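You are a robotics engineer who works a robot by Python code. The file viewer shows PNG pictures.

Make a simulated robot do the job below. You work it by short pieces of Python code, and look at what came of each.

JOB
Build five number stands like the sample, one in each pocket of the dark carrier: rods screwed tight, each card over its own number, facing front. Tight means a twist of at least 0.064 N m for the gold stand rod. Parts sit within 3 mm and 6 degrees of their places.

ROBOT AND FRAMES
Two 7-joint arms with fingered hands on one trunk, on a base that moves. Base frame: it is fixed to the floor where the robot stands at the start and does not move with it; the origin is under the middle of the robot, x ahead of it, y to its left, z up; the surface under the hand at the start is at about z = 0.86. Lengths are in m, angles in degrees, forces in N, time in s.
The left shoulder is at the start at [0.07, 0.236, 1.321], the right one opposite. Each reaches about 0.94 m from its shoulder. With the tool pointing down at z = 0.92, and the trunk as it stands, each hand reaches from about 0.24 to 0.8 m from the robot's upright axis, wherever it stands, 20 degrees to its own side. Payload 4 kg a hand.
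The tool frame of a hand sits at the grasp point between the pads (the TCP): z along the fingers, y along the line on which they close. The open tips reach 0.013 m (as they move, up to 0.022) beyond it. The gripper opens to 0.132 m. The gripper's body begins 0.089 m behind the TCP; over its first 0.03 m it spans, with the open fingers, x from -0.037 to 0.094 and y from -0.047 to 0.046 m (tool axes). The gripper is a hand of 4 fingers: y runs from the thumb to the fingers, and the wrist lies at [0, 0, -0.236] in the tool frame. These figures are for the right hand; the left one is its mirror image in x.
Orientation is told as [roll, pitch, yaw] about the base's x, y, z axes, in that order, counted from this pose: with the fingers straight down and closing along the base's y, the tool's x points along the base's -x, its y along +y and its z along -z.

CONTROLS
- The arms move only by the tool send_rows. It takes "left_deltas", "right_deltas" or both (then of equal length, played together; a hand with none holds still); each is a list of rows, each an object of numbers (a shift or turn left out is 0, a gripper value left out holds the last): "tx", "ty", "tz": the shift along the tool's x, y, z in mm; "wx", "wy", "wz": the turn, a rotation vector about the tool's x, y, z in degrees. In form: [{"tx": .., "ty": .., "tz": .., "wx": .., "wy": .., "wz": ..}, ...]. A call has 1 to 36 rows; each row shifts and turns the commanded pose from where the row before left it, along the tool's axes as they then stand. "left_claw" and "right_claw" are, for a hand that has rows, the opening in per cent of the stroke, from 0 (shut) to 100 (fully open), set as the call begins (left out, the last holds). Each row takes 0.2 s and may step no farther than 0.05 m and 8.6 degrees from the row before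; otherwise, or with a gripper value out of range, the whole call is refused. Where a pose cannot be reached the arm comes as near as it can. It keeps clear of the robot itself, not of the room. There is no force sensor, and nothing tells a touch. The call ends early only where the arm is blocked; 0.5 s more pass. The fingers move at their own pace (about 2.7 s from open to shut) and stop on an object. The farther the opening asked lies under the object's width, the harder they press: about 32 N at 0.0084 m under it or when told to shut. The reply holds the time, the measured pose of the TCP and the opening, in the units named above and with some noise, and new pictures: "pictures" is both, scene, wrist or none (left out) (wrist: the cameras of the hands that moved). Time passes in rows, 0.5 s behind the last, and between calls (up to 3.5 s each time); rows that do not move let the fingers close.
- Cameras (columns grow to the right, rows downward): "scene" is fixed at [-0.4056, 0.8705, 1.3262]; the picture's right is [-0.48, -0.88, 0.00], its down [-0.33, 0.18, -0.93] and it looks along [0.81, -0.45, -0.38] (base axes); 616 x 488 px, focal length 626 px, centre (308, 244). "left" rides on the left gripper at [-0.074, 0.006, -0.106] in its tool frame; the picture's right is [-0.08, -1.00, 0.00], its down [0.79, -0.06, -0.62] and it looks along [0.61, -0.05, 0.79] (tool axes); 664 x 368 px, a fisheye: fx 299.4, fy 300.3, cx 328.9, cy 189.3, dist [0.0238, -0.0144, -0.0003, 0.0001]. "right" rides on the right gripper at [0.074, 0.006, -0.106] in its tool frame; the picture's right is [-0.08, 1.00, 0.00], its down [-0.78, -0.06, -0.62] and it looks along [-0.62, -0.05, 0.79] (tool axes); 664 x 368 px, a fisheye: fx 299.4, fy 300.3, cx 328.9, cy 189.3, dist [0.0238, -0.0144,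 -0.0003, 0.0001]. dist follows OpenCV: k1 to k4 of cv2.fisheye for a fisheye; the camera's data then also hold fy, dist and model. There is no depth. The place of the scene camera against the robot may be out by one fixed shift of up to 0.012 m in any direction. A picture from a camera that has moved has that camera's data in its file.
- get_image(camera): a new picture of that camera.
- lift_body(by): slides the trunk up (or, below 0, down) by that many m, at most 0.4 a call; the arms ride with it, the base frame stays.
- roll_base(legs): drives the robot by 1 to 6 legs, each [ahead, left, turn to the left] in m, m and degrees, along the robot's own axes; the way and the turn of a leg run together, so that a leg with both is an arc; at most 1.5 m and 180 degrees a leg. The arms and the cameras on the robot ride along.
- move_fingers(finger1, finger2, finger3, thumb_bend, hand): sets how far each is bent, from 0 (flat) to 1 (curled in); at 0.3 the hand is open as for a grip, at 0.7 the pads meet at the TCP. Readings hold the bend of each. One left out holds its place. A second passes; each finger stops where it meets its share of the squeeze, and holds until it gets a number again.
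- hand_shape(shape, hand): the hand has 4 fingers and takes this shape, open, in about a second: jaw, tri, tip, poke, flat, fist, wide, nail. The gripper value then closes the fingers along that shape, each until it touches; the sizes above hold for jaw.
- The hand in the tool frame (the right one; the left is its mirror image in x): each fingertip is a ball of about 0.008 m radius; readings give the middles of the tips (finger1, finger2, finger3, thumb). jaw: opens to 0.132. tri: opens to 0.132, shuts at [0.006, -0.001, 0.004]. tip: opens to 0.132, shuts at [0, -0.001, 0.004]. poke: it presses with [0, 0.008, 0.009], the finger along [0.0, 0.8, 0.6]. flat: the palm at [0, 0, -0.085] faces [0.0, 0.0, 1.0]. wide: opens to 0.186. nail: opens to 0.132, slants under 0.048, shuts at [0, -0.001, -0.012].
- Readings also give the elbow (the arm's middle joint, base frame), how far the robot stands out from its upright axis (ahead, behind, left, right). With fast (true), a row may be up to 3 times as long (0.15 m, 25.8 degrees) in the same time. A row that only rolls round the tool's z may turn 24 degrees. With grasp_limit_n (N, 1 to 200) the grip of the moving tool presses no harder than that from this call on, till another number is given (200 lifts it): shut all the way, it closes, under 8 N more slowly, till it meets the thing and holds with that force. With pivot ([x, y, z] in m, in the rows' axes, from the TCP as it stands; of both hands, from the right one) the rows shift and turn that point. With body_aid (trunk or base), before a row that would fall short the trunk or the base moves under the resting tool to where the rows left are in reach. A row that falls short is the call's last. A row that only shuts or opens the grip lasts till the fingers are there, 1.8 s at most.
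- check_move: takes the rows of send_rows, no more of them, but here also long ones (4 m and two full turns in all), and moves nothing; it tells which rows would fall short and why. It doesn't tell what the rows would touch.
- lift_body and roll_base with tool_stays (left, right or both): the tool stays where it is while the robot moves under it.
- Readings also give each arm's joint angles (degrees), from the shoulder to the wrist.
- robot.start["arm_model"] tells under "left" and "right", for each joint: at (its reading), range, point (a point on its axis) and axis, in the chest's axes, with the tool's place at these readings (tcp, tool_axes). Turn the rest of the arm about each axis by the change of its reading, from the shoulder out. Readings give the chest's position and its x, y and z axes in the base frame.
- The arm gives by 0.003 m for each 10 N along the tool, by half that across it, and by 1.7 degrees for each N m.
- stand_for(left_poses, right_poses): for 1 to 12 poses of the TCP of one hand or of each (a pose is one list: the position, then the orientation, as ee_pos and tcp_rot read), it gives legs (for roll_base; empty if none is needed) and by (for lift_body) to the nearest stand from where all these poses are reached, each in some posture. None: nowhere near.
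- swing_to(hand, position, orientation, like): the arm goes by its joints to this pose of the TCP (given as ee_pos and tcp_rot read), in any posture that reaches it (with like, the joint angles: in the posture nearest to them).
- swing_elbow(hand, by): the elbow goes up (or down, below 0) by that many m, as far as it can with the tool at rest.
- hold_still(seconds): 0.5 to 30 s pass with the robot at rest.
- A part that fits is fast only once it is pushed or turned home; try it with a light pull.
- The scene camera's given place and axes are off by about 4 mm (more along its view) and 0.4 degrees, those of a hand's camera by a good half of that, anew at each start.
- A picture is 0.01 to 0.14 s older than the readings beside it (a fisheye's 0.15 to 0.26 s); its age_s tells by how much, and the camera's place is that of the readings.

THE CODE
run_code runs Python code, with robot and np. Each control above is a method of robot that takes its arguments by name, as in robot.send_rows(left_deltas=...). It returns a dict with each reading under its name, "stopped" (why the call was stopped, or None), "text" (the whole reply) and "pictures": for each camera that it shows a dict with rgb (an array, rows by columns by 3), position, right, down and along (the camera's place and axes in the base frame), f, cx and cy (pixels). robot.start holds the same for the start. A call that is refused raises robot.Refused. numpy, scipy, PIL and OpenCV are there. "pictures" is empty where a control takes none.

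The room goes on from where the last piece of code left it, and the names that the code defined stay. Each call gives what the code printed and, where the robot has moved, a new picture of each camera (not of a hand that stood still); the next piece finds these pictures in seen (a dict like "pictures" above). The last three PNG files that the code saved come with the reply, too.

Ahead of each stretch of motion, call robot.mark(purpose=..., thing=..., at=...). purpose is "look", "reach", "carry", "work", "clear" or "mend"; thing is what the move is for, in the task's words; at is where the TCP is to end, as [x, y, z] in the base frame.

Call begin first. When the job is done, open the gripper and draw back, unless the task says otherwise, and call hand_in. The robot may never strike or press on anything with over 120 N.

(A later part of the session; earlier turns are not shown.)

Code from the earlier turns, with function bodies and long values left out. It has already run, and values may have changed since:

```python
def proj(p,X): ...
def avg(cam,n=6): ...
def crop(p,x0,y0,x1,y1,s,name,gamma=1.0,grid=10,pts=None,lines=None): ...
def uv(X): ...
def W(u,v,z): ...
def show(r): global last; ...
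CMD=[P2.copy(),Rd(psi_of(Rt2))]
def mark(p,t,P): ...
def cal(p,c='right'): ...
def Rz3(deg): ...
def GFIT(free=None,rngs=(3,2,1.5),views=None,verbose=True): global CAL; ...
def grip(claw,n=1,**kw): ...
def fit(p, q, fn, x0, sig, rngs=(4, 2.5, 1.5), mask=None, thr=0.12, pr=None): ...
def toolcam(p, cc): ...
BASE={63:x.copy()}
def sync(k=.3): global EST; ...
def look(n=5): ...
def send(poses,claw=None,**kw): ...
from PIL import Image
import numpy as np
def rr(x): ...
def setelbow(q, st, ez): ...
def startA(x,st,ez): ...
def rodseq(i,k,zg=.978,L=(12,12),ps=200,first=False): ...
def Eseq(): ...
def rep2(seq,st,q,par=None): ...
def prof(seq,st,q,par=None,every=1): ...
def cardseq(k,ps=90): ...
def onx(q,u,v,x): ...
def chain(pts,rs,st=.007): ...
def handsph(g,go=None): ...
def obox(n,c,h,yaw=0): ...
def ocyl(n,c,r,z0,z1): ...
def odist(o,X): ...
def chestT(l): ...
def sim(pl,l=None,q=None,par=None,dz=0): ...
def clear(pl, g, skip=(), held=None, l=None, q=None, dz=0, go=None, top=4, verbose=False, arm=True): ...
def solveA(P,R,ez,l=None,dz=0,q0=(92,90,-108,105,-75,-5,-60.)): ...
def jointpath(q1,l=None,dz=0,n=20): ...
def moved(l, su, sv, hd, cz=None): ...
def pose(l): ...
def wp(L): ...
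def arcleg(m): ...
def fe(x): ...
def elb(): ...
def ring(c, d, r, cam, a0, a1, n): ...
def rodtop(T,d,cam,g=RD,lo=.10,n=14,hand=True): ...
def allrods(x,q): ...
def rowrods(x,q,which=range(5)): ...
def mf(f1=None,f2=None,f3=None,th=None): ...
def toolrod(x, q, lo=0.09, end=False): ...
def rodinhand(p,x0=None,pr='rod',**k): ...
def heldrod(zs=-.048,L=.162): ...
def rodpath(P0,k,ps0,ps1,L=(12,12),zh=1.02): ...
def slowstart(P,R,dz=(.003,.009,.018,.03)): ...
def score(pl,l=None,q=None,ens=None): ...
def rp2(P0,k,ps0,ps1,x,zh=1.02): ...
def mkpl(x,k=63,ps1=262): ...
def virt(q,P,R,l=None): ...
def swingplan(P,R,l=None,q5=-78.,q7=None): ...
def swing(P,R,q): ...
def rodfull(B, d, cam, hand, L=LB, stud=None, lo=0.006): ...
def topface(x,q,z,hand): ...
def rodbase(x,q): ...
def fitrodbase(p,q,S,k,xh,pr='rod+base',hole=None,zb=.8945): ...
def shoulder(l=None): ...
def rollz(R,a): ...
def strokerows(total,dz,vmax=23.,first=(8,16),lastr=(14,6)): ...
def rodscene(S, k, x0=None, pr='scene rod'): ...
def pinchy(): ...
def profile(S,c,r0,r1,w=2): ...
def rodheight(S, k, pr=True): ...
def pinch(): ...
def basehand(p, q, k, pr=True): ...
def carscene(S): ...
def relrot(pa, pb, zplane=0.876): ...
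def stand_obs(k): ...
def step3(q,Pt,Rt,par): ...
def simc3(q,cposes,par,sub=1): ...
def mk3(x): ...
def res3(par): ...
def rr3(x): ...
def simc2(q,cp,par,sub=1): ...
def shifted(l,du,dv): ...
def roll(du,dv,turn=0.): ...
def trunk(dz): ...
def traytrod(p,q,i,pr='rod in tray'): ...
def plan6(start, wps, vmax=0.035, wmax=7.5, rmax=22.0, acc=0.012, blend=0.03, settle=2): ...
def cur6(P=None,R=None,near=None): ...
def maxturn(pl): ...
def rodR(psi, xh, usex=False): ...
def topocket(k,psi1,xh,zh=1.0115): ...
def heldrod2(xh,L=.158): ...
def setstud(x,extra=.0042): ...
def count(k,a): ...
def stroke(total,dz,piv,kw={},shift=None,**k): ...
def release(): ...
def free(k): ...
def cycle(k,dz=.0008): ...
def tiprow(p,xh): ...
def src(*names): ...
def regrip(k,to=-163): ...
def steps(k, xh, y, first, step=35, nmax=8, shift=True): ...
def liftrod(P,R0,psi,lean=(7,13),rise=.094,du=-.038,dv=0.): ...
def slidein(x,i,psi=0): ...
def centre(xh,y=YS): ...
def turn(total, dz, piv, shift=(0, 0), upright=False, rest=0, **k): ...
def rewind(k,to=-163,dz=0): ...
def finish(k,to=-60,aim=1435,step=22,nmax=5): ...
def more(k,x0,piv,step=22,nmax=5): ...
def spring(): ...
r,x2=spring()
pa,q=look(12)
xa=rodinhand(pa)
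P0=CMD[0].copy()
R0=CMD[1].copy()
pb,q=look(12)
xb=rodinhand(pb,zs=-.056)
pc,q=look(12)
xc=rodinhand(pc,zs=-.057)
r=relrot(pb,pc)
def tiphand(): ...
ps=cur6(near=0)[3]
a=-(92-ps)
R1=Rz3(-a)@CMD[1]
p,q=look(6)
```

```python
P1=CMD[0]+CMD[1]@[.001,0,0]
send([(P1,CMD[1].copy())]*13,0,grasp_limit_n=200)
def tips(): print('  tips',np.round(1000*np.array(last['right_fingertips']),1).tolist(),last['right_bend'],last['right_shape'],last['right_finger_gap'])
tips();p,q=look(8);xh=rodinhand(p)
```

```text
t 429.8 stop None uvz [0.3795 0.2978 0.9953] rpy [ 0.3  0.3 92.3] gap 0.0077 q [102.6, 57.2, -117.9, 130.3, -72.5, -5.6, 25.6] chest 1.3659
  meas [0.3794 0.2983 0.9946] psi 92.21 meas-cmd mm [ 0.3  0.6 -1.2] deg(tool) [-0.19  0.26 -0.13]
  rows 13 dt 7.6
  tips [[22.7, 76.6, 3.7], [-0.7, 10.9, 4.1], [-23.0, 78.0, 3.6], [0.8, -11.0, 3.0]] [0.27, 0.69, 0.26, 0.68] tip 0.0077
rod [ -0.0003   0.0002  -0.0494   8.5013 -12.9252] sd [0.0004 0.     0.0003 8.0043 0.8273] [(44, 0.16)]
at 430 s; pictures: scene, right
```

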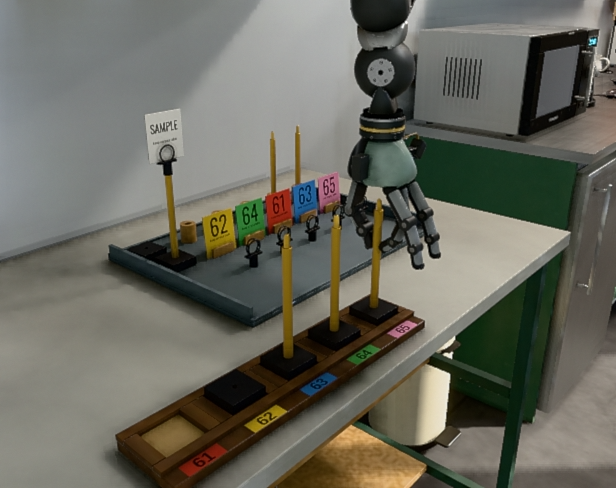

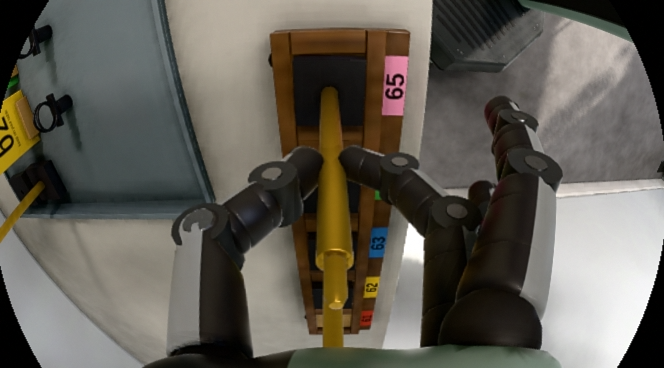

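```python
def twist(a,piv):
    n=max(1,int(np.ceil((a-9)/9)));ang=np.cumsum(np.r_[5,np.full(n,(a-9)/n),3.4,.55,.05]);piv=np.array([piv[0],piv[1],.0045]);C=CMD[0]+CMD[1]@piv;R0=CMD[1].copy()
    return send([(C-Rz3(-t)@R0@piv,Rz3(-t)@R0) for t in ang])
p0=p;x0=xh;piv=(0,xh[1])
twist(18,piv);count(65,18);tips();p1,q=look(12);x1=rodinhand(p1);r=relrot(p0,p1)
a=crop(p0,290,230,380,320,6,None,gamma=.8);b=crop(p1,290,230,380,320,6,None,gamma=.8);Image.fromarray(np.hstack([a,b])).save('a.png')
```

```text
t 430.9 stop None uvz [0.3789 0.2976 0.9953] rpy [ 0.2  0.2 74.5] gap 0.0077 q [103.0, 57.3, -117.9, 130.6, -72.6, -5.3, 43.6] chest 1.3642
  meas [0.3773 0.2982 0.9957] psi 74.46 meas-cmd mm [-1.8  0.4  0.1] deg(tool) [-0.01  0.03 -0.33]
  rows 5 dt 1.1
  turned so far 1475
  tips [[22.7, 76.6, 3.7], [-0.7, 10.9, 4.1], [-23.0, 78.0, 3.6], [0.8, -11.0, 3.0]] [0.27, 0.69, 0.26, 0.68] tip 0.0077
rod [ -0.0008   0.0016  -0.048   29.6416 -51.8521] sd [ 0.0006  0.0001  0.0004 13.8239  1.2667] [(38, 0.34)]
  hand turned [-2.65   0.348  2.412] shifted [-6.25 -5.32  2.14] n 99 res 11.338
at 431 s; pictures: scene, right, a.png
```

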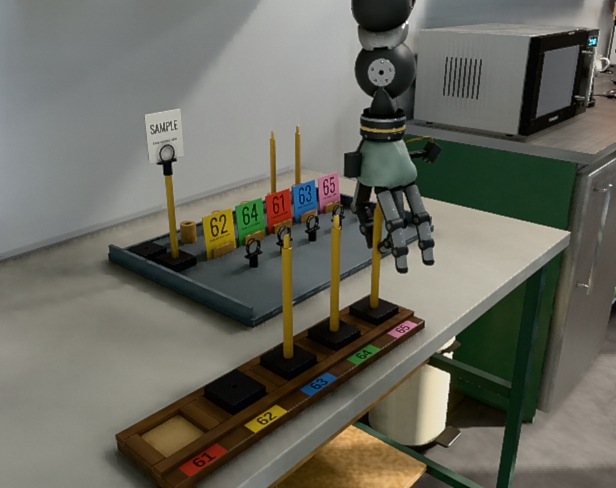

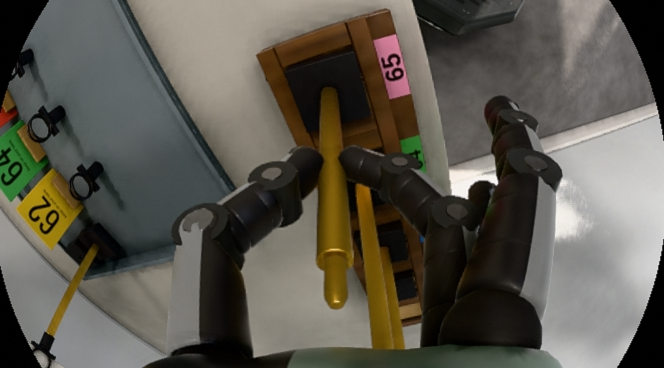

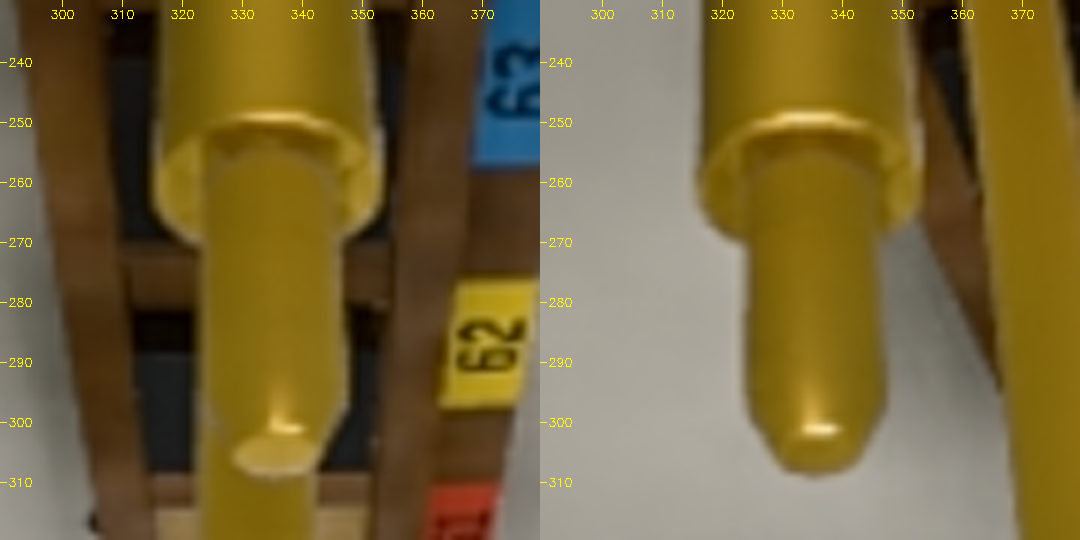

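```python
def rodtopfit(p,x0,pr='top'):
    # only the upper part of the rod (shoulder and pin), which shows a sideways roll best
    return tiprow(p,x0)
PS=[p0,p1]
twist(18,piv);count(65,18);tips();p2,q=look(12);x2=rodinhand(p2,x0=x0);PS.append(p2)
Image.fromarray(np.hstack([crop(p,300,135,370,320,4,None,gamma=.8) for p in PS])).save('a.png')
```

```text
t 432.2 stop None uvz [0.3789 0.2975 0.9954] rpy [ 0.3  0.3 56.4] gap 0.0077 q [102.0, 57.6, -117.5, 130.3, -72.4, -5.8, 61.1] chest 1.3684
  meas [0.3787 0.2977 0.9951] psi 56.33 meas-cmd mm [-0.1 -0.  -0.5] deg(tool) [-0.22 -0.01 -0.09]
  rows 5 dt 1.3
  turned so far 1493
  tips [[22.7, 76.6, 3.7], [-0.2, 10.7, 3.8], [-23.0, 78.0, 3.6], [0.0, -11.3, 1.6]] [0.27, 0.69, 0.26, 0.68] tip 0.0077
rod [-0.0023  0.0002 -0.0485  5.9823 -8.5167] sd [0.0004 0.     0.0003 9.2726 0.897 ] [(39, 0.17)]
at 432 s; pictures: scene, right, a.png
```

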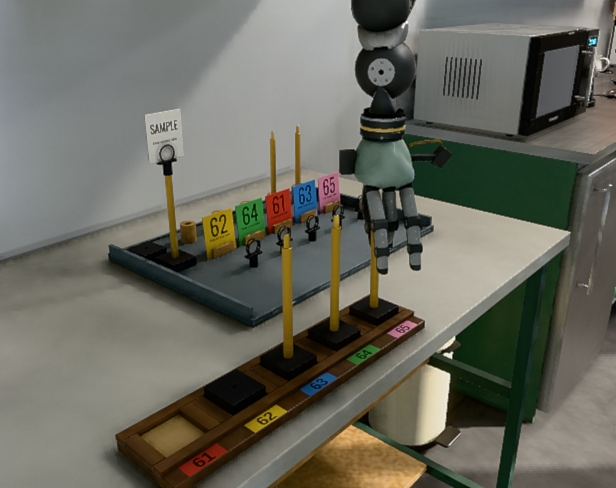

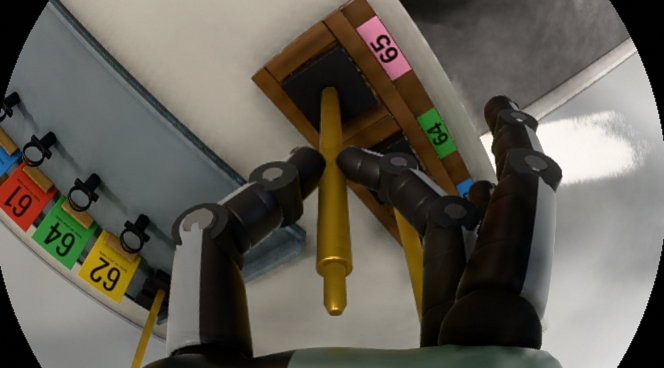

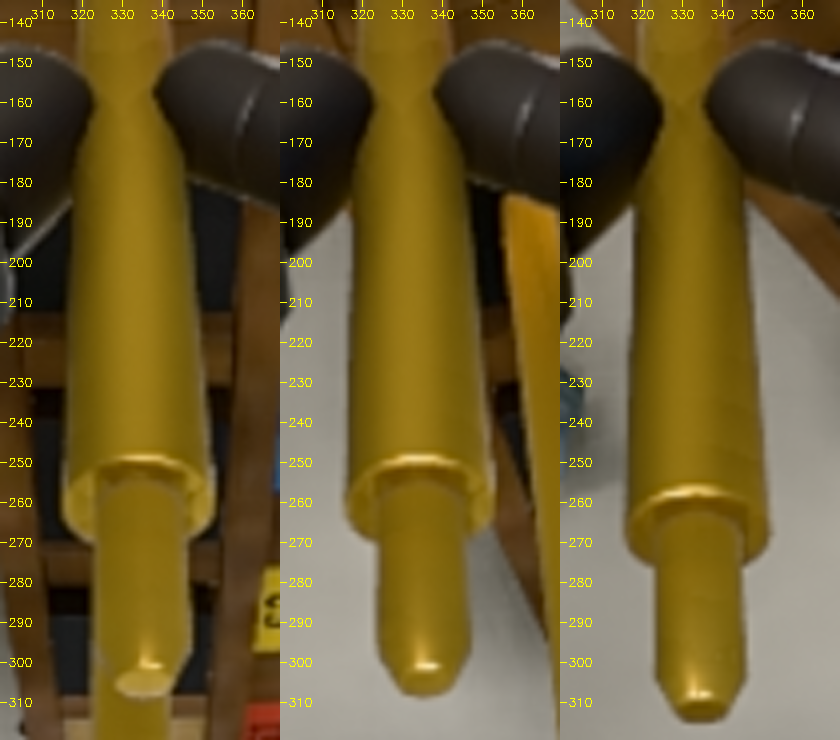

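```python
grip(20,n=1);tips();p3,q=look(12);x3=rodinhand(p3,x0=x0);r=relrot(p2,p3)
```

```text
t 433.9 stop None uvz [0.3793 0.2974 0.995 ] rpy [ 0.3  0.3 56.3] gap 0.0259 q [102.0, 57.6, -117.5, 130.4, -72.5, -5.9, 61.2] chest 1.3684
  meas [0.379  0.2976 0.9946] psi 56.27 meas-cmd mm [ 0.2 -0.1 -0.9] deg(tool) [-0.09 -0.03 -0.  ]
  rows 1 dt 1.7
  tips [[22.8, 99.1, -9.5], [-0.6, 21.5, 4.9], [-23.1, 98.9, -9.2], [-0.5, -22.0, 4.0]] [0.04, 0.62, 0.04, 0.62] tip 0.0259
rod [-0.001   0.0001 -0.0488 12.0063 -3.6174] sd [0.0004 0.     0.0003 7.5839 0.862 ] [(58, 0.18)]
  hand turned [ 0.069 -0.005  0.049] shifted [ 0.05 -0.37  0.63] n 167 res 0.044
at 434 s; pictures: scene, right
```

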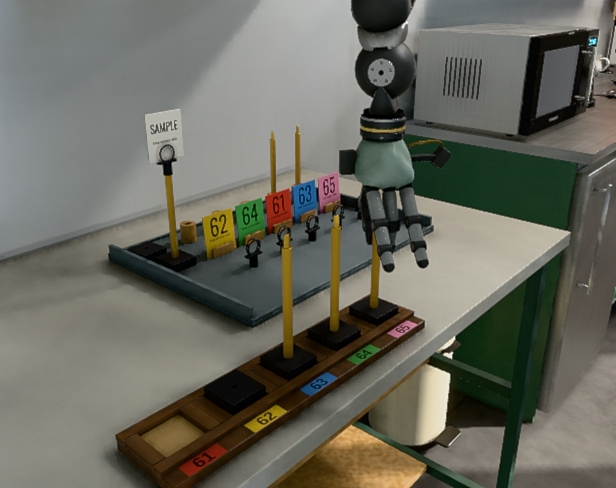

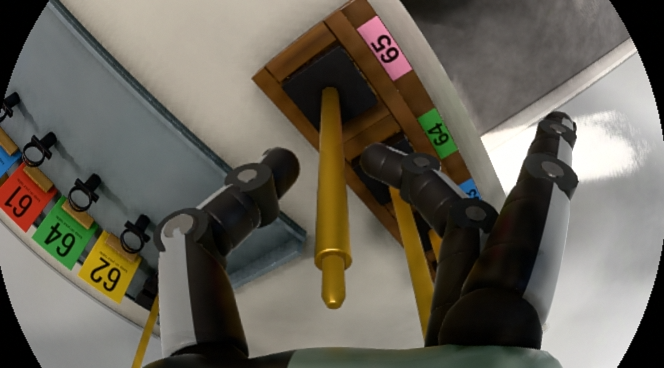

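```python
P1=CMD[0]+CMD[1]@[x3[0]-.0002,x3[1],0];CMD0=CMD[0].copy()
send([(P1,CMD[1].copy())],None)
grip(0,n=1);tips();pa,q=look(12);xa=rodinhand(pa,x0=x0)
P0=CMD[0].copy();R0=CMD[1].copy()
send([(P0-[0,0,d],R0) for d in(.002,.0045,.007,.009,.0098,.01,.01002)]);tips()
pb,q=look(12);r=relrot(pa,pb);xb=rodinhand(pb,zs=-.0488-max(0,r[5]/1000-.001))
print('descent',r[5],'force about',round((10-r[5])/.3,1),'N; rod moved in hand',round(1000*(xa[2]-xb[2]),1))
```

```text
t 434.5 stop None uvz [0.3789 0.2972 0.9955] rpy [ 0.3  0.3 56.3] gap 0.0258 q [102.0, 57.4, -117.4, 130.2, -72.5, -5.8, 61.2] chest 1.3684
  meas [0.3794 0.2996 0.9953] psi 56.23 meas-cmd mm [-0.  1.  0.] deg(tool) [ 0.13 -0.04  0.05]
  rows 1 dt 0.6
t 436.0 stop None uvz [0.3804 0.2977 0.9945] rpy [ 0.3  0.3 56.3] gap 0.0062 q [101.9, 57.5, -117.5, 130.2, -72.4, -5.9, 61.1] chest 1.3683
  meas [0.3784 0.2996 0.9949] psi 56.26 meas-cmd mm [-1.1  0.9 -0.4] deg(tool) [ 0.07 -0.03  0.02]
  rows 1 dt 1.5
  tips [[22.9, 93.8, -5.0], [0.1, 10.9, 4.2], [-22.6, 91.9, -3.3], [-0.7, -12.2, 3.1]] [0.1, 0.69, 0.13, 0.68] tip 0.0062
rod [-0.0001 -0.0001 -0.0494 17.0921 -7.1099] sd [0.0004 0.     0.0003 9.1768 0.8914] [(44, 0.17)]
t 437.6 stop None uvz [0.3781 0.2995 0.992 ] rpy [ 0.2 -0.1 56.4] gap 0.0075 q [101.4, 57.5, -117.4, 129.8, -72.1, -6.4, 60.7] chest 1.3677
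  meas [0.3783 0.2993 0.9918] psi 56.3 meas-cmd mm [-1.1  0.7  6.8] deg(tool) [ 0.13 -0.18 -0.03]
  rows 7 dt 1.6
  tips [[23.0, 77.4, 3.1], [0.4, 9.8, 4.2], [-22.6, 78.5, 3.6], [0.1, -12.2, 2.2]] [0.27, 0.69, 0.26, 0.68] tip 0.0075
  hand turned [-0.028 -0.262 -0.004] shifted [ 0.13 -0.13  1.98] n 184 res 0.085
rod [ 0.0006 -0.0002 -0.0505 -6.3938 -7.2889] sd [0.0004 0.     0.0003 9.3055 0.9642] [(39, 0.19)]
descent 1.9830670217809705 force about 26.7 N; rod moved in hand 1.0
at 438 s; pictures: scene, right
```

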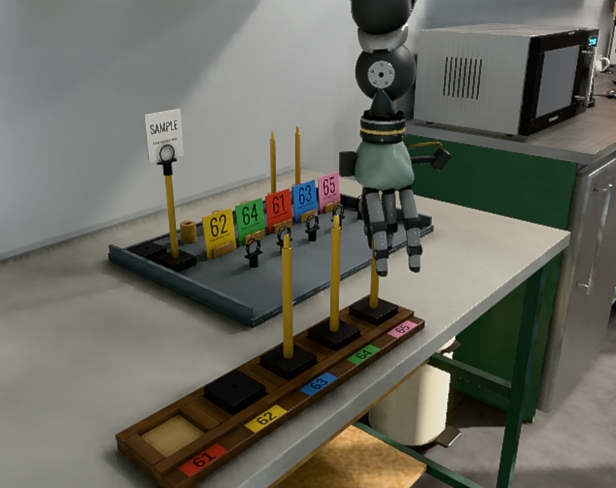

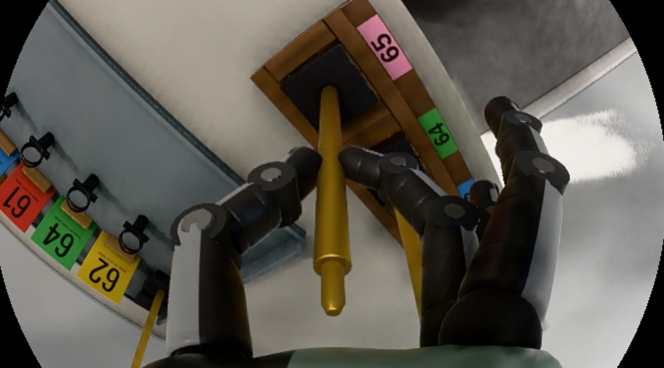

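```python
mark('clear','stand rod',P0)
send([(P0-[0,0,d],R0) for d in(.007,.004,.002,.0015)],24);tips()
assert last['right_finger_gap']>.025
stand_obs(65)
def tiphand(g=.099):
    S=[]
    for x in(.023,-.023): S+=chain([(x,g,-.0095),(x,.072,-.04),(x,.034,-.09)],[.009,.0105,.011])
    return np.array(S)
s=cur6(near=0);b=BASE[64];print(s,b,BASE[63])
mark('reach','stand rod',W(b[0],b[1],.993))
pl=plan6(s,[(s[0],s[1]+.002,s[2],88,0,0),(b[0]+.0003,b[1]-.02,.993,95,0,0),(b[0]+.0003,b[1]+.0008,.993,104,0,0)],vmax=.026,blend=.008)
clear([tuple(CMD)]+pl,.031,held=tiphand(),go=.132,top=5);print(len(pl))
```

```text
t 438.9 stop None uvz [0.3806 0.2972 0.9872] rpy [ 0.2  0.4 56. ] gap 0.0325 q [100.8, 57.6, -117.6, 129.1, -71.8, -6.5, 60.3] chest 1.3667
  meas [0.3819 0.2979 0.986 ] psi 55.78 meas-cmd mm [ 2.5 -0.8 -7.6] deg(tool) [-0.2  0.2  0.5]
  rows 4 dt 1.3
  tips [[23.2, 94.3, -6.8], [-0.4, 25.8, 5.0], [-23.4, 95.4, -5.4], [0.4, -24.8, 4.0]] [0.1, 0.6, 0.09, 0.61] tip 0.0325
[ 0.3795  0.2986  0.9936 56.2783 -0.315  -0.0458] [ 0.3784  0.3895 -1.8     0.8939] [ 0.3818  0.4797 -2.      0.8944]
  model0: err 0 margin 12 (j5) elbow z 1.396..1.409 end [0.486 0.147 1.409] [ 102   41 -117  117  -69   -1   16] dq 4
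  model1: err 0 margin 12 (j5) elbow z 1.397..1.403 end [0.487 0.145 1.403] [ 100   42 -115  116  -70   -1   16] dq 4
  gaps: R65 9 (f2 at [0.379 0.299 0.994]); R64 9 (f2 at [0.379 0.39  0.993]); P64 18 (palm at [0.379 0.364 0.993]); P65 18 (palm at [0.379 0.327 0.993]); P63 46 (box at [0.379 0.39  0.993]); shelf 62 (arm at [0.379 0.35  0.993])
10
at 439 s; pictures: scene, right
```

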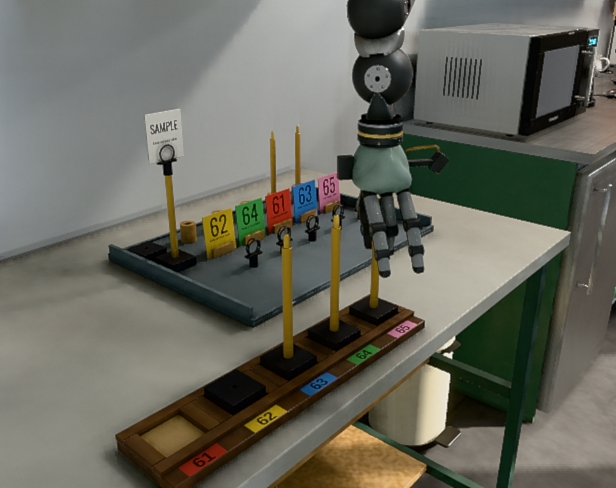

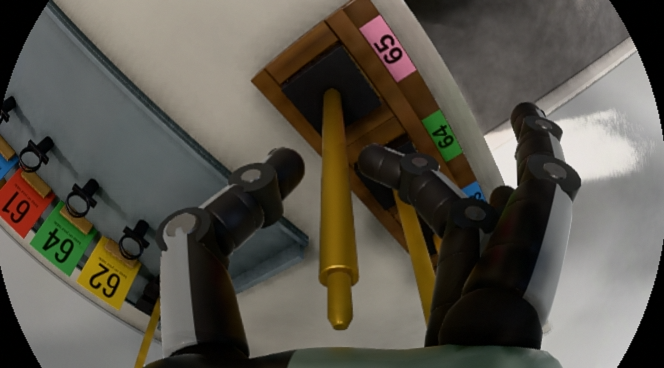

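```python
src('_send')
sync(1);s=cur6(near=0);print(s)
pl=plan6(s,[(s[0]-.001,s[1]+.002,.993,88,0,0),(b[0]+.0003,b[1]-.02,.993,95,0,0),(b[0]+.0003,b[1]+.0008,.993,104,0,0)],vmax=.026,blend=.008)
send(pl);p,q=look(8);xh=rodinhand(p)
```

```text
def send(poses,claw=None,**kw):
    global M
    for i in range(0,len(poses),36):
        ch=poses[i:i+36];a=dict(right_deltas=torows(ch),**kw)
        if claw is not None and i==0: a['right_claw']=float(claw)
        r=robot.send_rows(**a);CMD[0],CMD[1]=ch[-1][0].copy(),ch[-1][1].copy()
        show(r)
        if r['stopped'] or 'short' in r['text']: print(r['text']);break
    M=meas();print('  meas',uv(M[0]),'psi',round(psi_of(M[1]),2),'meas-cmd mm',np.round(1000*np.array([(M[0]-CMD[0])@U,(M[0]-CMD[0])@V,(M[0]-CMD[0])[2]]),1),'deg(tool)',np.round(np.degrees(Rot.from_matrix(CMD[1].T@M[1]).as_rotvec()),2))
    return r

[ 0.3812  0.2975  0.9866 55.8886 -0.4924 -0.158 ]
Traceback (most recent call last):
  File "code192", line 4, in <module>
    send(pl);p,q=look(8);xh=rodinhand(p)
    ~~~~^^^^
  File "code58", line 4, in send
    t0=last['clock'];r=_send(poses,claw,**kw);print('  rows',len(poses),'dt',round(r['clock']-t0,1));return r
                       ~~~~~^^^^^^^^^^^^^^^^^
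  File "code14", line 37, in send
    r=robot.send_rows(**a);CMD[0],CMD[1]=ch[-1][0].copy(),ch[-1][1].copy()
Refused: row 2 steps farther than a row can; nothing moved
at 439 s; pictures: scene
```

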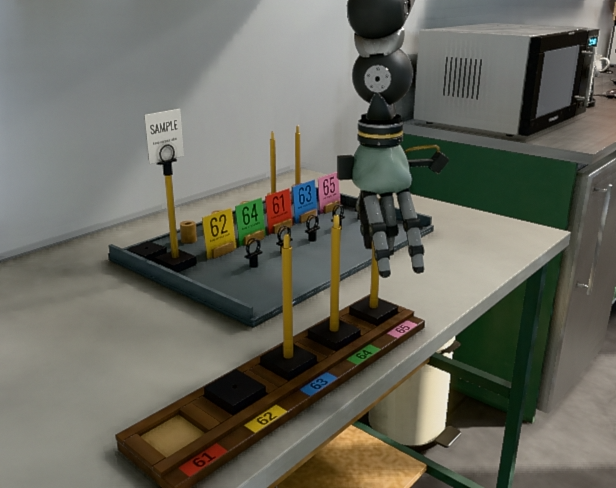

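```python
send(pl,fast=True);p,q=look(8);xh=rodinhand(p)
```

```text
t 441.0 stop None uvz [0.3785 0.3905 0.9931] rpy [  0.2  -0.1 104.1] gap 0.0336 q [101.7, 41.7, -116.8, 117.2, -69.1, -0.7, 16.6] chest 1.3662
  meas [0.377  0.3918 0.9931] psi 104.0 meas-cmd mm [-1.7  1.5  0.1] deg(tool) [-0.09  0.07  0.  ]
  rows 10 dt 2.1
rod [ 0.0028 -0.0034 -0.0505 16.5247  1.8096] sd [0.0003 0.0001 0.0004 8.7223 1.334 ] [(57, 0.17)]
at 441 s; pictures: scene, right
```

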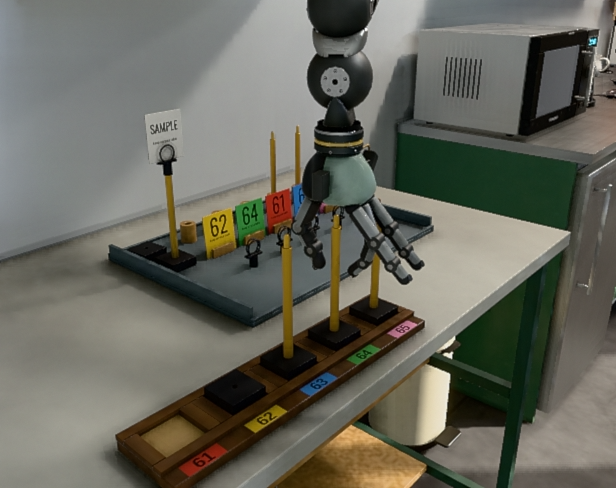

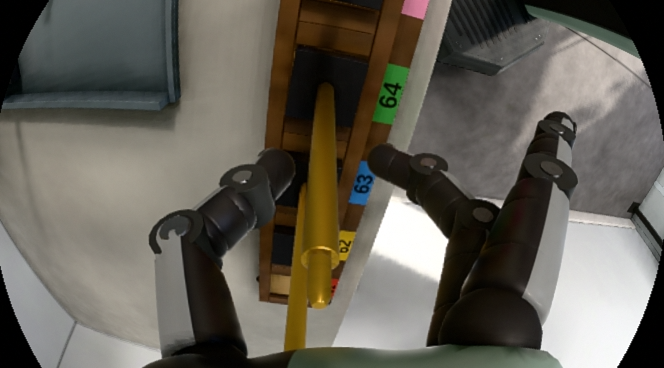

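```python
def tight(k,xh,step=18,nmax=4,pmin=42):
    d=np.array([xh[0]-.0004,xh[1]-.0000,0])
    if np.linalg.norm(d)>.0006: send([(CMD[0]+CMD[1]@d,CMD[1].copy())])
    mark('work','stand rod',CMD[0])
    grip(0,n=1,grasp_limit_n=200);tips();p,q=look(10);x0=rodinhand(p,x0=[.0004,0,xh[2],0,0]);PS=[p];r0=tiprow(p,x0);ok=False
    for i in range(nmax):
        if cur6(near=90)[3]-step<pmin: break
        twist(step,(0,x0[1]));count(k,step);tips();p,q=look(10);x1=rodinhand(p,x0=x0);r1=tiprow(p,x1);PS.append(p);print('   tip row change',round(r1-r0,1),'x change',round(1000*(x1[0]-x0[0]),1))
        if abs(r1-r0)>3.5 or abs(x1[0]-x0[0])>.0015: ok=True;break
    Image.fromarray(np.hstack([crop(p,300,135,370,330,4,None,gamma=.8) for p in PS])).save('a.png');return ok
print(tight(64,xh))
```

```text
t 441.8 stop None uvz [0.3792 0.3881 0.9941] rpy [  0.2  -0.1 104.1] gap 0.0336 q [101.7, 42.1, -116.8, 117.2, -69.1, -0.7, 16.0] chest 1.3678
  meas [0.3797 0.3908 0.9931] psi 104.09 meas-cmd mm [-2.5  1.8  0.1] deg(tool) [ 0.01 -0.08 -0.08]
  rows 1 dt 0.8
t 443.9 stop None uvz [0.3794 0.3881 0.993 ] rpy [  0.3  -0.1 104.1] gap 0.0103 q [101.7, 42.1, -116.9, 117.1, -69.1, -0.7, 16.0] chest 1.3677
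  meas [0.3797 0.3899 0.9939] psi 104.0 meas-cmd mm [-2.5  0.8  0.9] deg(tool) [-0.11 -0.04  0.01]
  rows 1 dt 2.1
  tips [[23.6, 89.2, -0.8], [-0.4, 10.7, 3.4], [-22.8, 91.0, -2.9], [-0.1, -12.3, 2.2]] [0.14, 0.69, 0.12, 0.67] tip 0.0103
rod [ 0.001   0.0002 -0.0512 14.3991 -8.535 ] sd [0.0004 0.     0.0003 9.0845 0.8678] [(44, 0.23)]
t 445.3 stop None uvz [0.3799 0.3883 0.9928] rpy [ 0.  -0.1 86.3] gap 0.0101 q [100.1, 42.7, -114.9, 117.0, -70.5, -1.5, 33.5] chest 1.3678
  meas [0.3813 0.3907 0.9948] psi 86.3 meas-cmd mm [-0.2  1.7  1.6] deg(tool) [ 0.11 -0.11 -0.27]
  rows 5 dt 1.4
  turned so far 1518
  tips [[22.9, 78.8, 3.3], [-0.4, 10.7, 3.4], [-22.8, 85.2, 0.9], [0.2, -10.8, 1.9]] [0.25, 0.69, 0.17, 0.68] tip 0.0101
rod [ 0.0006  0.0003 -0.0507 20.4424 -3.6348] sd [0.0004 0.0001 0.0003 7.9354 1.131 ] [(37, 0.22)]
   tip row change -0.5 x change -0.4
t 446.6 stop None uvz [0.3816 0.3892 0.9943] rpy [ 0.3 -0.1 68.4] gap 0.0101 q [99.9, 43.0, -114.1, 117.0, -71.0, -1.3, 51.0] chest 1.3648
  meas [0.3808 0.3905 0.9945] psi 68.43 meas-cmd mm [-0.4  1.4  1.1] deg(tool) [-0.14 -0.11 -0.32]
  rows 5 dt 1.3
  turned so far 1536
  tips [[23.0, 77.3, 4.0], [-0.4, 10.7, 3.4], [-22.5, 86.1, 1.4], [0.2, -10.8, 1.9]] [0.26, 0.69, 0.17, 0.68] tip 0.0101
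rod [  0.0005   0.0005  -0.0518  13.8147 -10.5078] sd [0.0004 0.     0.0003 8.3411 0.8347] [(41, 0.13)]
   tip row change 1.8 x change -0.5
t 448.0 stop None uvz [0.3801 0.3896 0.9942] rpy [-0.  -0.5 50.5] gap 0.0093 q [98.5, 43.5, -112.0, 117.1, -72.5, -2.1, 69.1] chest 1.3649
  meas [0.3806 0.3893 0.9936] psi 50.27 meas-cmd mm [-0.5  0.1 -0. ] deg(tool) [ 0.02 -0.2  -0.07]
  rows 5 dt 1.4
  turned so far 1554
  tips [[22.5, 74.0, 4.8], [0.3, 10.8, 4.4], [-22.7, 84.6, 1.3], [0.2, -10.8, 1.9]] [0.3, 0.69, 0.18, 0.68] tip 0.0093
rod [-0.0037  0.0005 -0.0477 51.8493 -7.5415] sd [ 0.0005  0.      0.0003 11.0221  0.9014] [(38, 0.11)]
   tip row change 11.5 x change -4.7
True
at 448 s; pictures: scene, right, a.png
```

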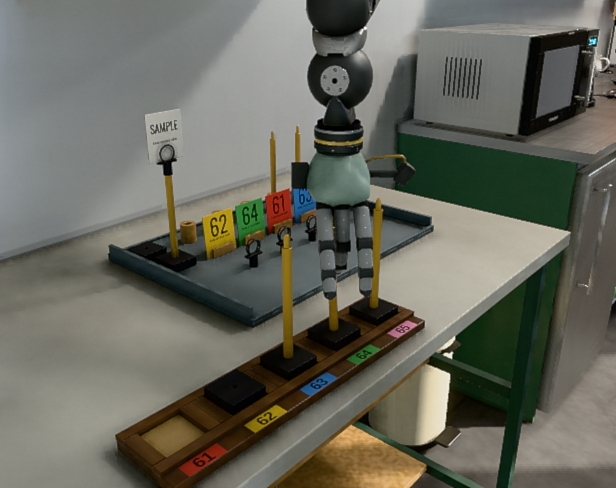

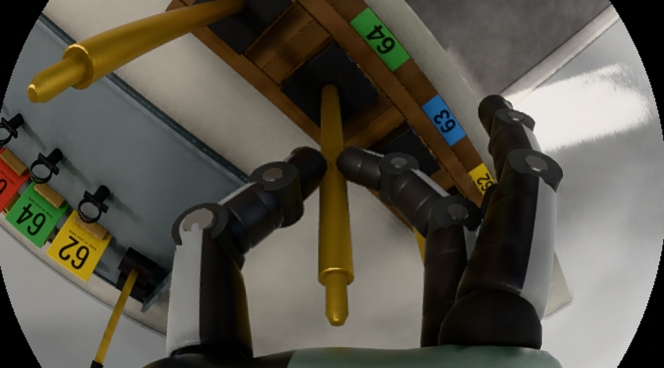

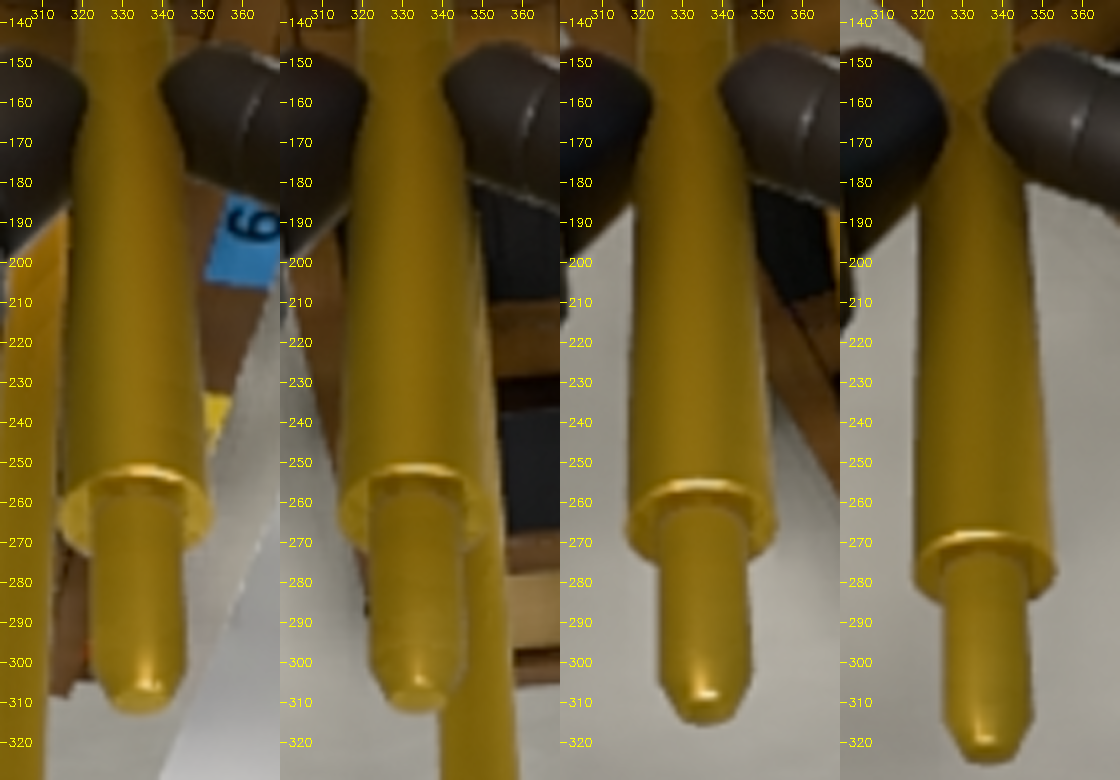

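```python
mark('clear','stand rod',CMD[0]);grip(24,n=1);tips()
p,q=look(8);xh=rodinhand(p);C=uv(EST[0]+EST[1]@[xh[0]-.0004,xh[1],0]);print('rod 64 at',C)
b=BASE[63];t=np.array([b[0]+C[0]-BASE[64][0],b[1]+C[1]-BASE[64][1]])+uv(CMD[0])[:2]-uv(EST[0])[:2];print(t)
s=cur6(near=0);mark('reach','stand rod',W(*t,.993))
pl=plan6(s,[(s[0],s[1]+.002,.993,88,0,0),(t[0],t[1]-.02,.993,97,0,0),(*t,.993,112,0,0)],vmax=.026,blend=.008)
clear([tuple(CMD)]+pl,.031,held=tiphand(),go=.132,top=5)
assert abs(xh[4])<30 and abs(xh[3])<45
send(pl,fast=True);p,q=look(8);xh=rodinhand(p)
```

```text
t 449.7 stop None uvz [0.3814 0.3889 0.9948] rpy [ 0.1 -0.3 50.4] gap 0.032 q [98.5, 43.5, -112.1, 117.1, -72.5, -2.1, 69.0] chest 1.3644
  meas [0.382  0.3889 0.9943] psi 50.29 meas-cmd mm [ 1.1 -0.5  0.6] deg(tool) [ 0.09 -0.15 -0.03]
  rows 1 dt 1.7
  tips [[22.3, 101.8, -11.8], [0.3, 23.5, 5.3], [-22.6, 102.5, -12.2], [0.0, -26.0, 4.7]] [0.02, 0.61, 0.01, 0.6] tip 0.032
rod [ 0.0015  0.0002 -0.0498 18.7009 -2.0937] sd [0.0003 0.     0.0003 9.0698 0.8513] [(58, 0.16)]
rod 64 at [0.3809 0.3882 0.9945]
[0.3837 0.4787]
  model0: err 0 margin 12 (j5) elbow z 1.395..1.409 end [0.463 0.223 1.409] [ 100   28 -116  100  -68    5    6] dq 4
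  model1: err 0 margin 11 (j5) elbow z 1.393..1.410 end [0.462 0.224 1.41 ] [ 101   28 -116  100  -68    6    6] dq 4
  gaps: R64 7 (f2 at [0.381 0.392 0.993]); R63 8 (f2 at [0.384 0.479 0.993]); P64 17 (palm at [0.382 0.413 0.993]); P63 18 (palm at [0.384 0.479 0.993]); P65 28 (cam at [0.381 0.392 0.993]); shelf 66 (arm at [0.381 0.392 0.993])
t 451.9 stop None uvz [0.3829 0.4789 0.9931] rpy [  0.1   0.1 111.9] gap 0.032 q [99.6, 28.8, -115.3, 100.0, -68.3, 4.9, 5.7] chest 1.3699
  meas [0.3834 0.4795 0.9936] psi 111.84 meas-cmd mm [-0.3  0.8  0.6] deg(tool) [-0.25  0.05  0.16]
  rows 10 dt 2.2
rod [-0.0005  0.0009 -0.0495  3.2967 -2.9427] sd [0.0004 0.     0.0004 9.4896 0.8422] [(48, 0.17)]
at 452 s; pictures: scene, right
```

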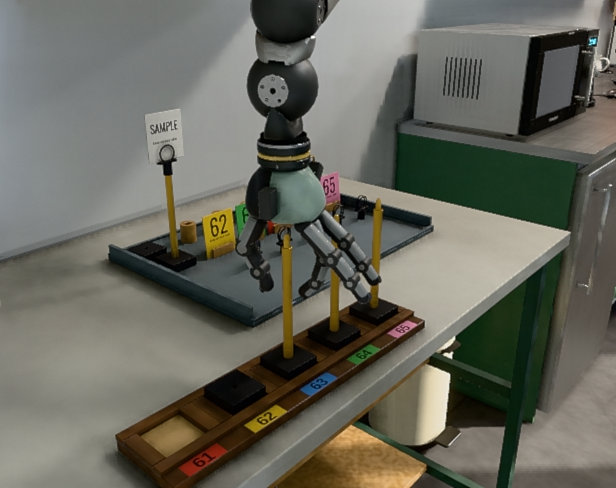

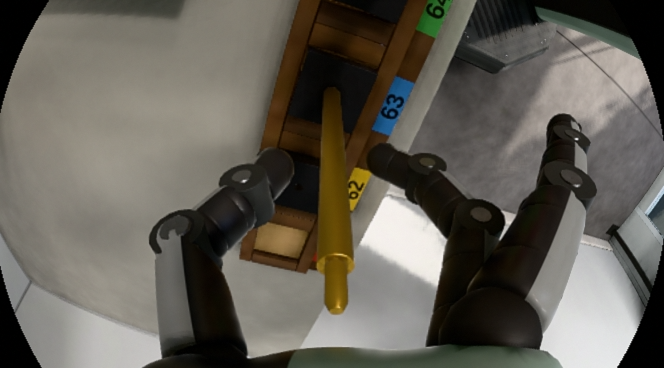

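```python
def tight(k,xh,steps_=(24,14,14,14),pmin=42,xc=.0009):
    d=np.array([xh[0]-xc,xh[1]-.0000,0])
    mark('work','stand rod',CMD[0])
    if np.linalg.norm(d)>.0006: send([(CMD[0]+CMD[1]@d,CMD[1].copy())])
    grip(0,n=2,grasp_limit_n=200);tips();p,q=look(10);x0=rodinhand(p,x0=[xc,0,xh[2],0,0]);PS=[p];r0=tiprow(p,x0);ok=False
    for step in steps_:
        if cur6(near=90)[3]-step<pmin: break
        twist(step,(0,x0[1]));count(k,step);tips();p,q=look(10);x1=rodinhand(p,x0=x0);r1=tiprow(p,x1);PS.append(p);print('   tip row change',round(r1-r0,1),'x change',round(1000*(x1[0]-x0[0]),1))
        if abs(r1-r0)>3.5 or abs(x1[0]-x0[0])>.0015: ok=True;break
    Image.fromarray(np.hstack([crop(p,300,135,370,330,4,None,gamma=.8) for p in PS])).save('a.png');return ok
print(tight(63,xh))
```

```text
t 453.3 stop None uvz [0.3831 0.479  0.9933] rpy [  0.1   0.1 111.8] gap 0.032 q [99.5, 28.7, -115.2, 100.0, -68.2, 4.8, 5.9] chest 1.3699
  meas [0.383  0.4796 0.9928] psi 111.76 meas-cmd mm [ 0.9 -0.2 -0.3] deg(tool) [-0.1   0.02  0.2 ]
  rows 1 dt 1.4
t 456.1 stop None uvz [0.3829 0.479  0.993 ] rpy [  0.2   0.1 111.9] gap 0.0083 q [99.5, 28.6, -115.2, 100.0, -68.3, 4.9, 5.8] chest 1.3699
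  meas [0.3827 0.4797 0.9925] psi 111.8 meas-cmd mm [ 0.6 -0.1 -0.6] deg(tool) [-0.21  0.06  0.17]
  rows 2 dt 2.8
  tips [[22.8, 80.0, 2.6], [-0.3, 11.7, 3.8], [-22.9, 80.0, 3.2], [-0.1, -10.3, 2.3]] [0.24, 0.68, 0.24, 0.69] tip 0.0083
rod [  0.0015   0.0016  -0.0513 -57.6607 -16.3951] sd [ 0.0004  0.      0.0006 10.5867  0.9438] [(29, 0.2)]
t 457.5 stop None uvz [0.3832 0.479  0.9935] rpy [ 0.2  0.2 87.9] gap 0.0082 q [98.2, 29.1, -113.1, 99.7, -70.0, 4.0, 29.1] chest 1.3687
  meas [0.3842 0.4793 0.993 ] psi 87.92 meas-cmd mm [ 1.8  0.3 -0. ] deg(tool) [0.04 0.27 0.01]
  rows 6 dt 1.4
  turned so far 24
  tips [[23.1, 77.7, 4.4], [-0.3, 11.7, 3.8], [-22.8, 78.1, 2.8], [-0.1, -10.3, 2.3]] [0.27, 0.68, 0.26, 0.69] tip 0.0082
rod [  0.001    0.0018  -0.0494 -10.5733  -7.3868] sd [ 0.0005  0.      0.0004 10.8833  0.8513] [(39, 0.25)]
   tip row change -0.2 x change -0.5
t 458.7 stop None uvz [0.3825 0.479  0.9944] rpy [-0.1  0.1 74.2] gap 0.0085 q [96.9, 29.8, -111.0, 100.1, -71.7, 2.6, 42.8] chest 1.3686
  meas [0.3824 0.4788 0.9935] psi 74.1 meas-cmd mm [-0.4  0.1  0.4] deg(tool) [ 0.19 -0.09 -0.18]
  rows 5 dt 1.2
  turned so far 38
  tips [[23.1, 77.7, 4.4], [-0.3, 11.7, 3.8], [-22.8, 78.1, 2.8], [0.2, -10.4, 2.3]] [0.27, 0.68, 0.26, 0.69] tip 0.0085
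rod [ -0.0005   0.0018  -0.0486  24.72   -12.2394] sd [ 0.0005  0.      0.0004 11.3     0.8132] [(39, 0.22)]
   tip row change 2.6 x change -1.9
True
at 459 s; pictures: scene, right, a.png
```

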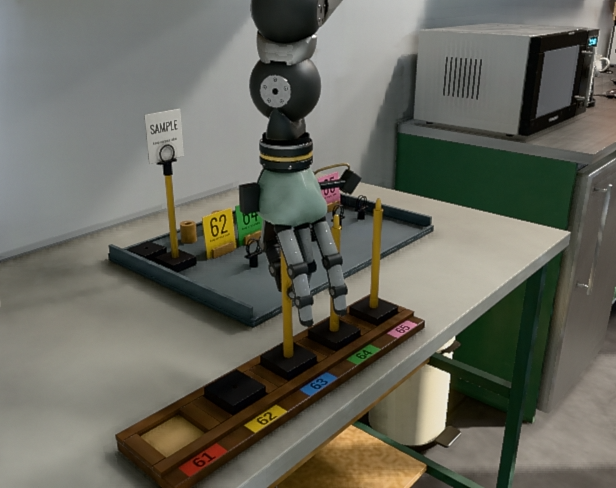

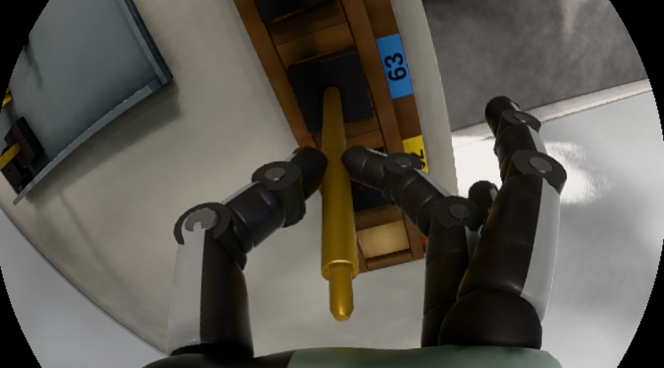

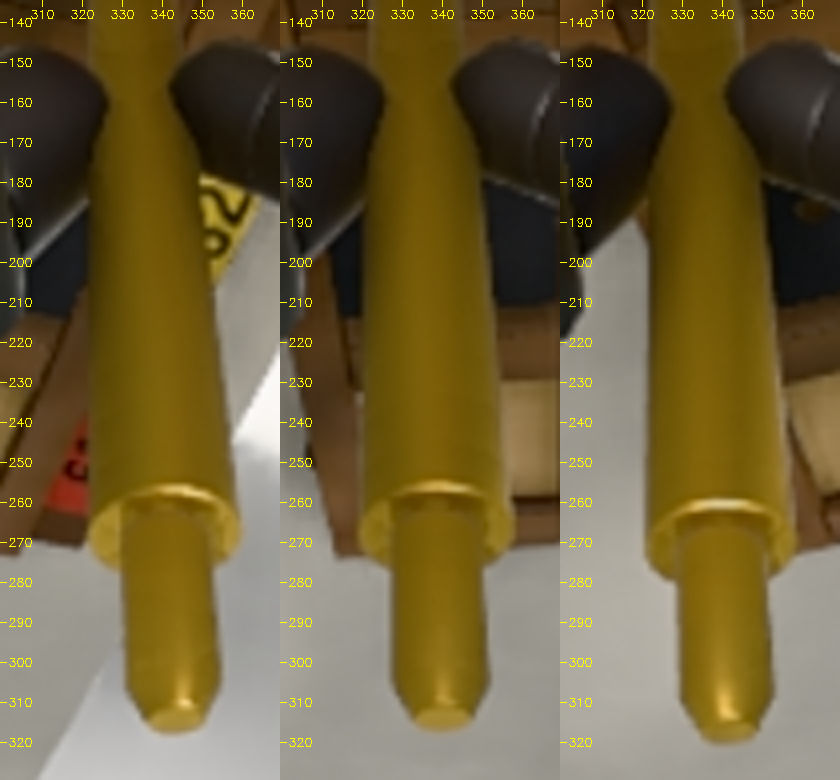

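```python
pa,q=look(8);xa=rodinhand(pa);ra=tiprow(pa,xa)
twist(11,(0,xa[1]));p,q=look(10);x1=rodinhand(p,x0=xa);print(tiprow(p,x1)-ra,1000*(x1[0]-xa[0]));tips()
```

```text
rod [ -0.0005   0.0018  -0.0495  23.7561 -12.3559] sd [ 0.0005  0.      0.0004 11.2562  0.8538] [(38, 0.23)]
t 460.9 stop None uvz [0.3838 0.4771 0.9938] rpy [ 0.   0.1 63.1] gap 0.0 q [99.1, 29.3, -113.8, 100.5, -69.5, 4.2, 54.7] chest 1.3666
  meas [0.3838 0.4787 0.9938] psi 62.9 meas-cmd mm [1.3 0.3 0.5] deg(tool) [ 0.13 -0.09  0.09]
  rows 5 dt 2.2
rod [ 0.0004  0.0029 -0.0493 12.8455 24.768 ] sd [ 0.0009  0.0001  0.0008 17.779   2.4604] [(15, 0.71)]
6.758723894397804 0.9482270430019952
  tips [[23.2, 82.0, 0.9], [-0.6, 6.4, 5.3], [-22.5, 88.6, 0.2], [-0.2, -5.1, 1.7]] [0.22, 0.71, 0.16, 0.7] tip 0.0
at 461 s; pictures: scene, right
```

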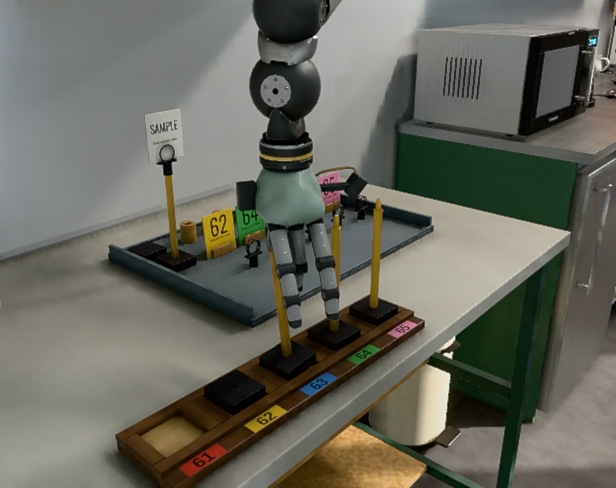

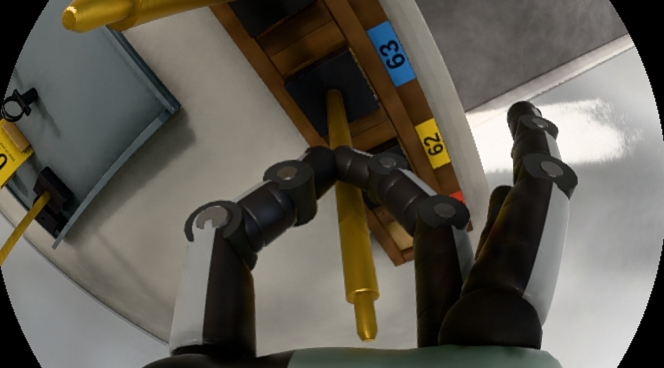

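```python
p,q=look(16);pej=p;qt=toolcam(p,CAL['right'])
for x0 in([-.010,.004,-.045,100,-50],[-.012,.005,-.047,120,-40]):
    x=fit(p,qt,lambda x,q:toolrod(x,q,.13),x0,[.004,.003,.004,40,40],rngs=(8,5,3,2),pr='rod')[0]
crop(p,270,70,420,350,4,'a.png',gamma=.6,pts=proj(qt,toolrod(x,qt,.13)[:,:3]))
S=avg('scene',12);c=proj(cal(S,'scene'),W(.38,.48,.96));crop(S,c[0]-70,c[1]-95,c[0]+80,c[1]+85,5,'b.png',gamma=.7)
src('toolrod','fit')
```

```text
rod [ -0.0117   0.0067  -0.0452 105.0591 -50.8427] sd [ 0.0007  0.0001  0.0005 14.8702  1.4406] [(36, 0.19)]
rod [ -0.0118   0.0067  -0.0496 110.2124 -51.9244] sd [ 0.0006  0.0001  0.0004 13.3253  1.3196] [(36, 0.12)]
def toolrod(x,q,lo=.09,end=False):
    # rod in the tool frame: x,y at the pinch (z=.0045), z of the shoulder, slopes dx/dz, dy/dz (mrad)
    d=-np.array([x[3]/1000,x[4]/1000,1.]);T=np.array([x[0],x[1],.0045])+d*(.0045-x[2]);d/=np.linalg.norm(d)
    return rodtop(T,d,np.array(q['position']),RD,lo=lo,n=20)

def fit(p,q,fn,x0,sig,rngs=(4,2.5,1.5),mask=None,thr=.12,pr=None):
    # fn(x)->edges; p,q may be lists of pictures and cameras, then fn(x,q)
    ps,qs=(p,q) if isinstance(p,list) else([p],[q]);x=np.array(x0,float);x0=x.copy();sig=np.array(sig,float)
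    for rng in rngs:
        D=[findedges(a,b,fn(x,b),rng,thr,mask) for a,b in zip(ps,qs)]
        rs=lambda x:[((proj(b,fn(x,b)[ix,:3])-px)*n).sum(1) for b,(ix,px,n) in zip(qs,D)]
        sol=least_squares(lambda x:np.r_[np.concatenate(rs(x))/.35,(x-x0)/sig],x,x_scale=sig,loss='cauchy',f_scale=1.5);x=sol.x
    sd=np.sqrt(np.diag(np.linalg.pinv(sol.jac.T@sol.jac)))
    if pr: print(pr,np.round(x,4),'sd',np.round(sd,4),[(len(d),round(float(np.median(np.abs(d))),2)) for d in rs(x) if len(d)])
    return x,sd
at 461 s; pictures: a.png, b.png
```

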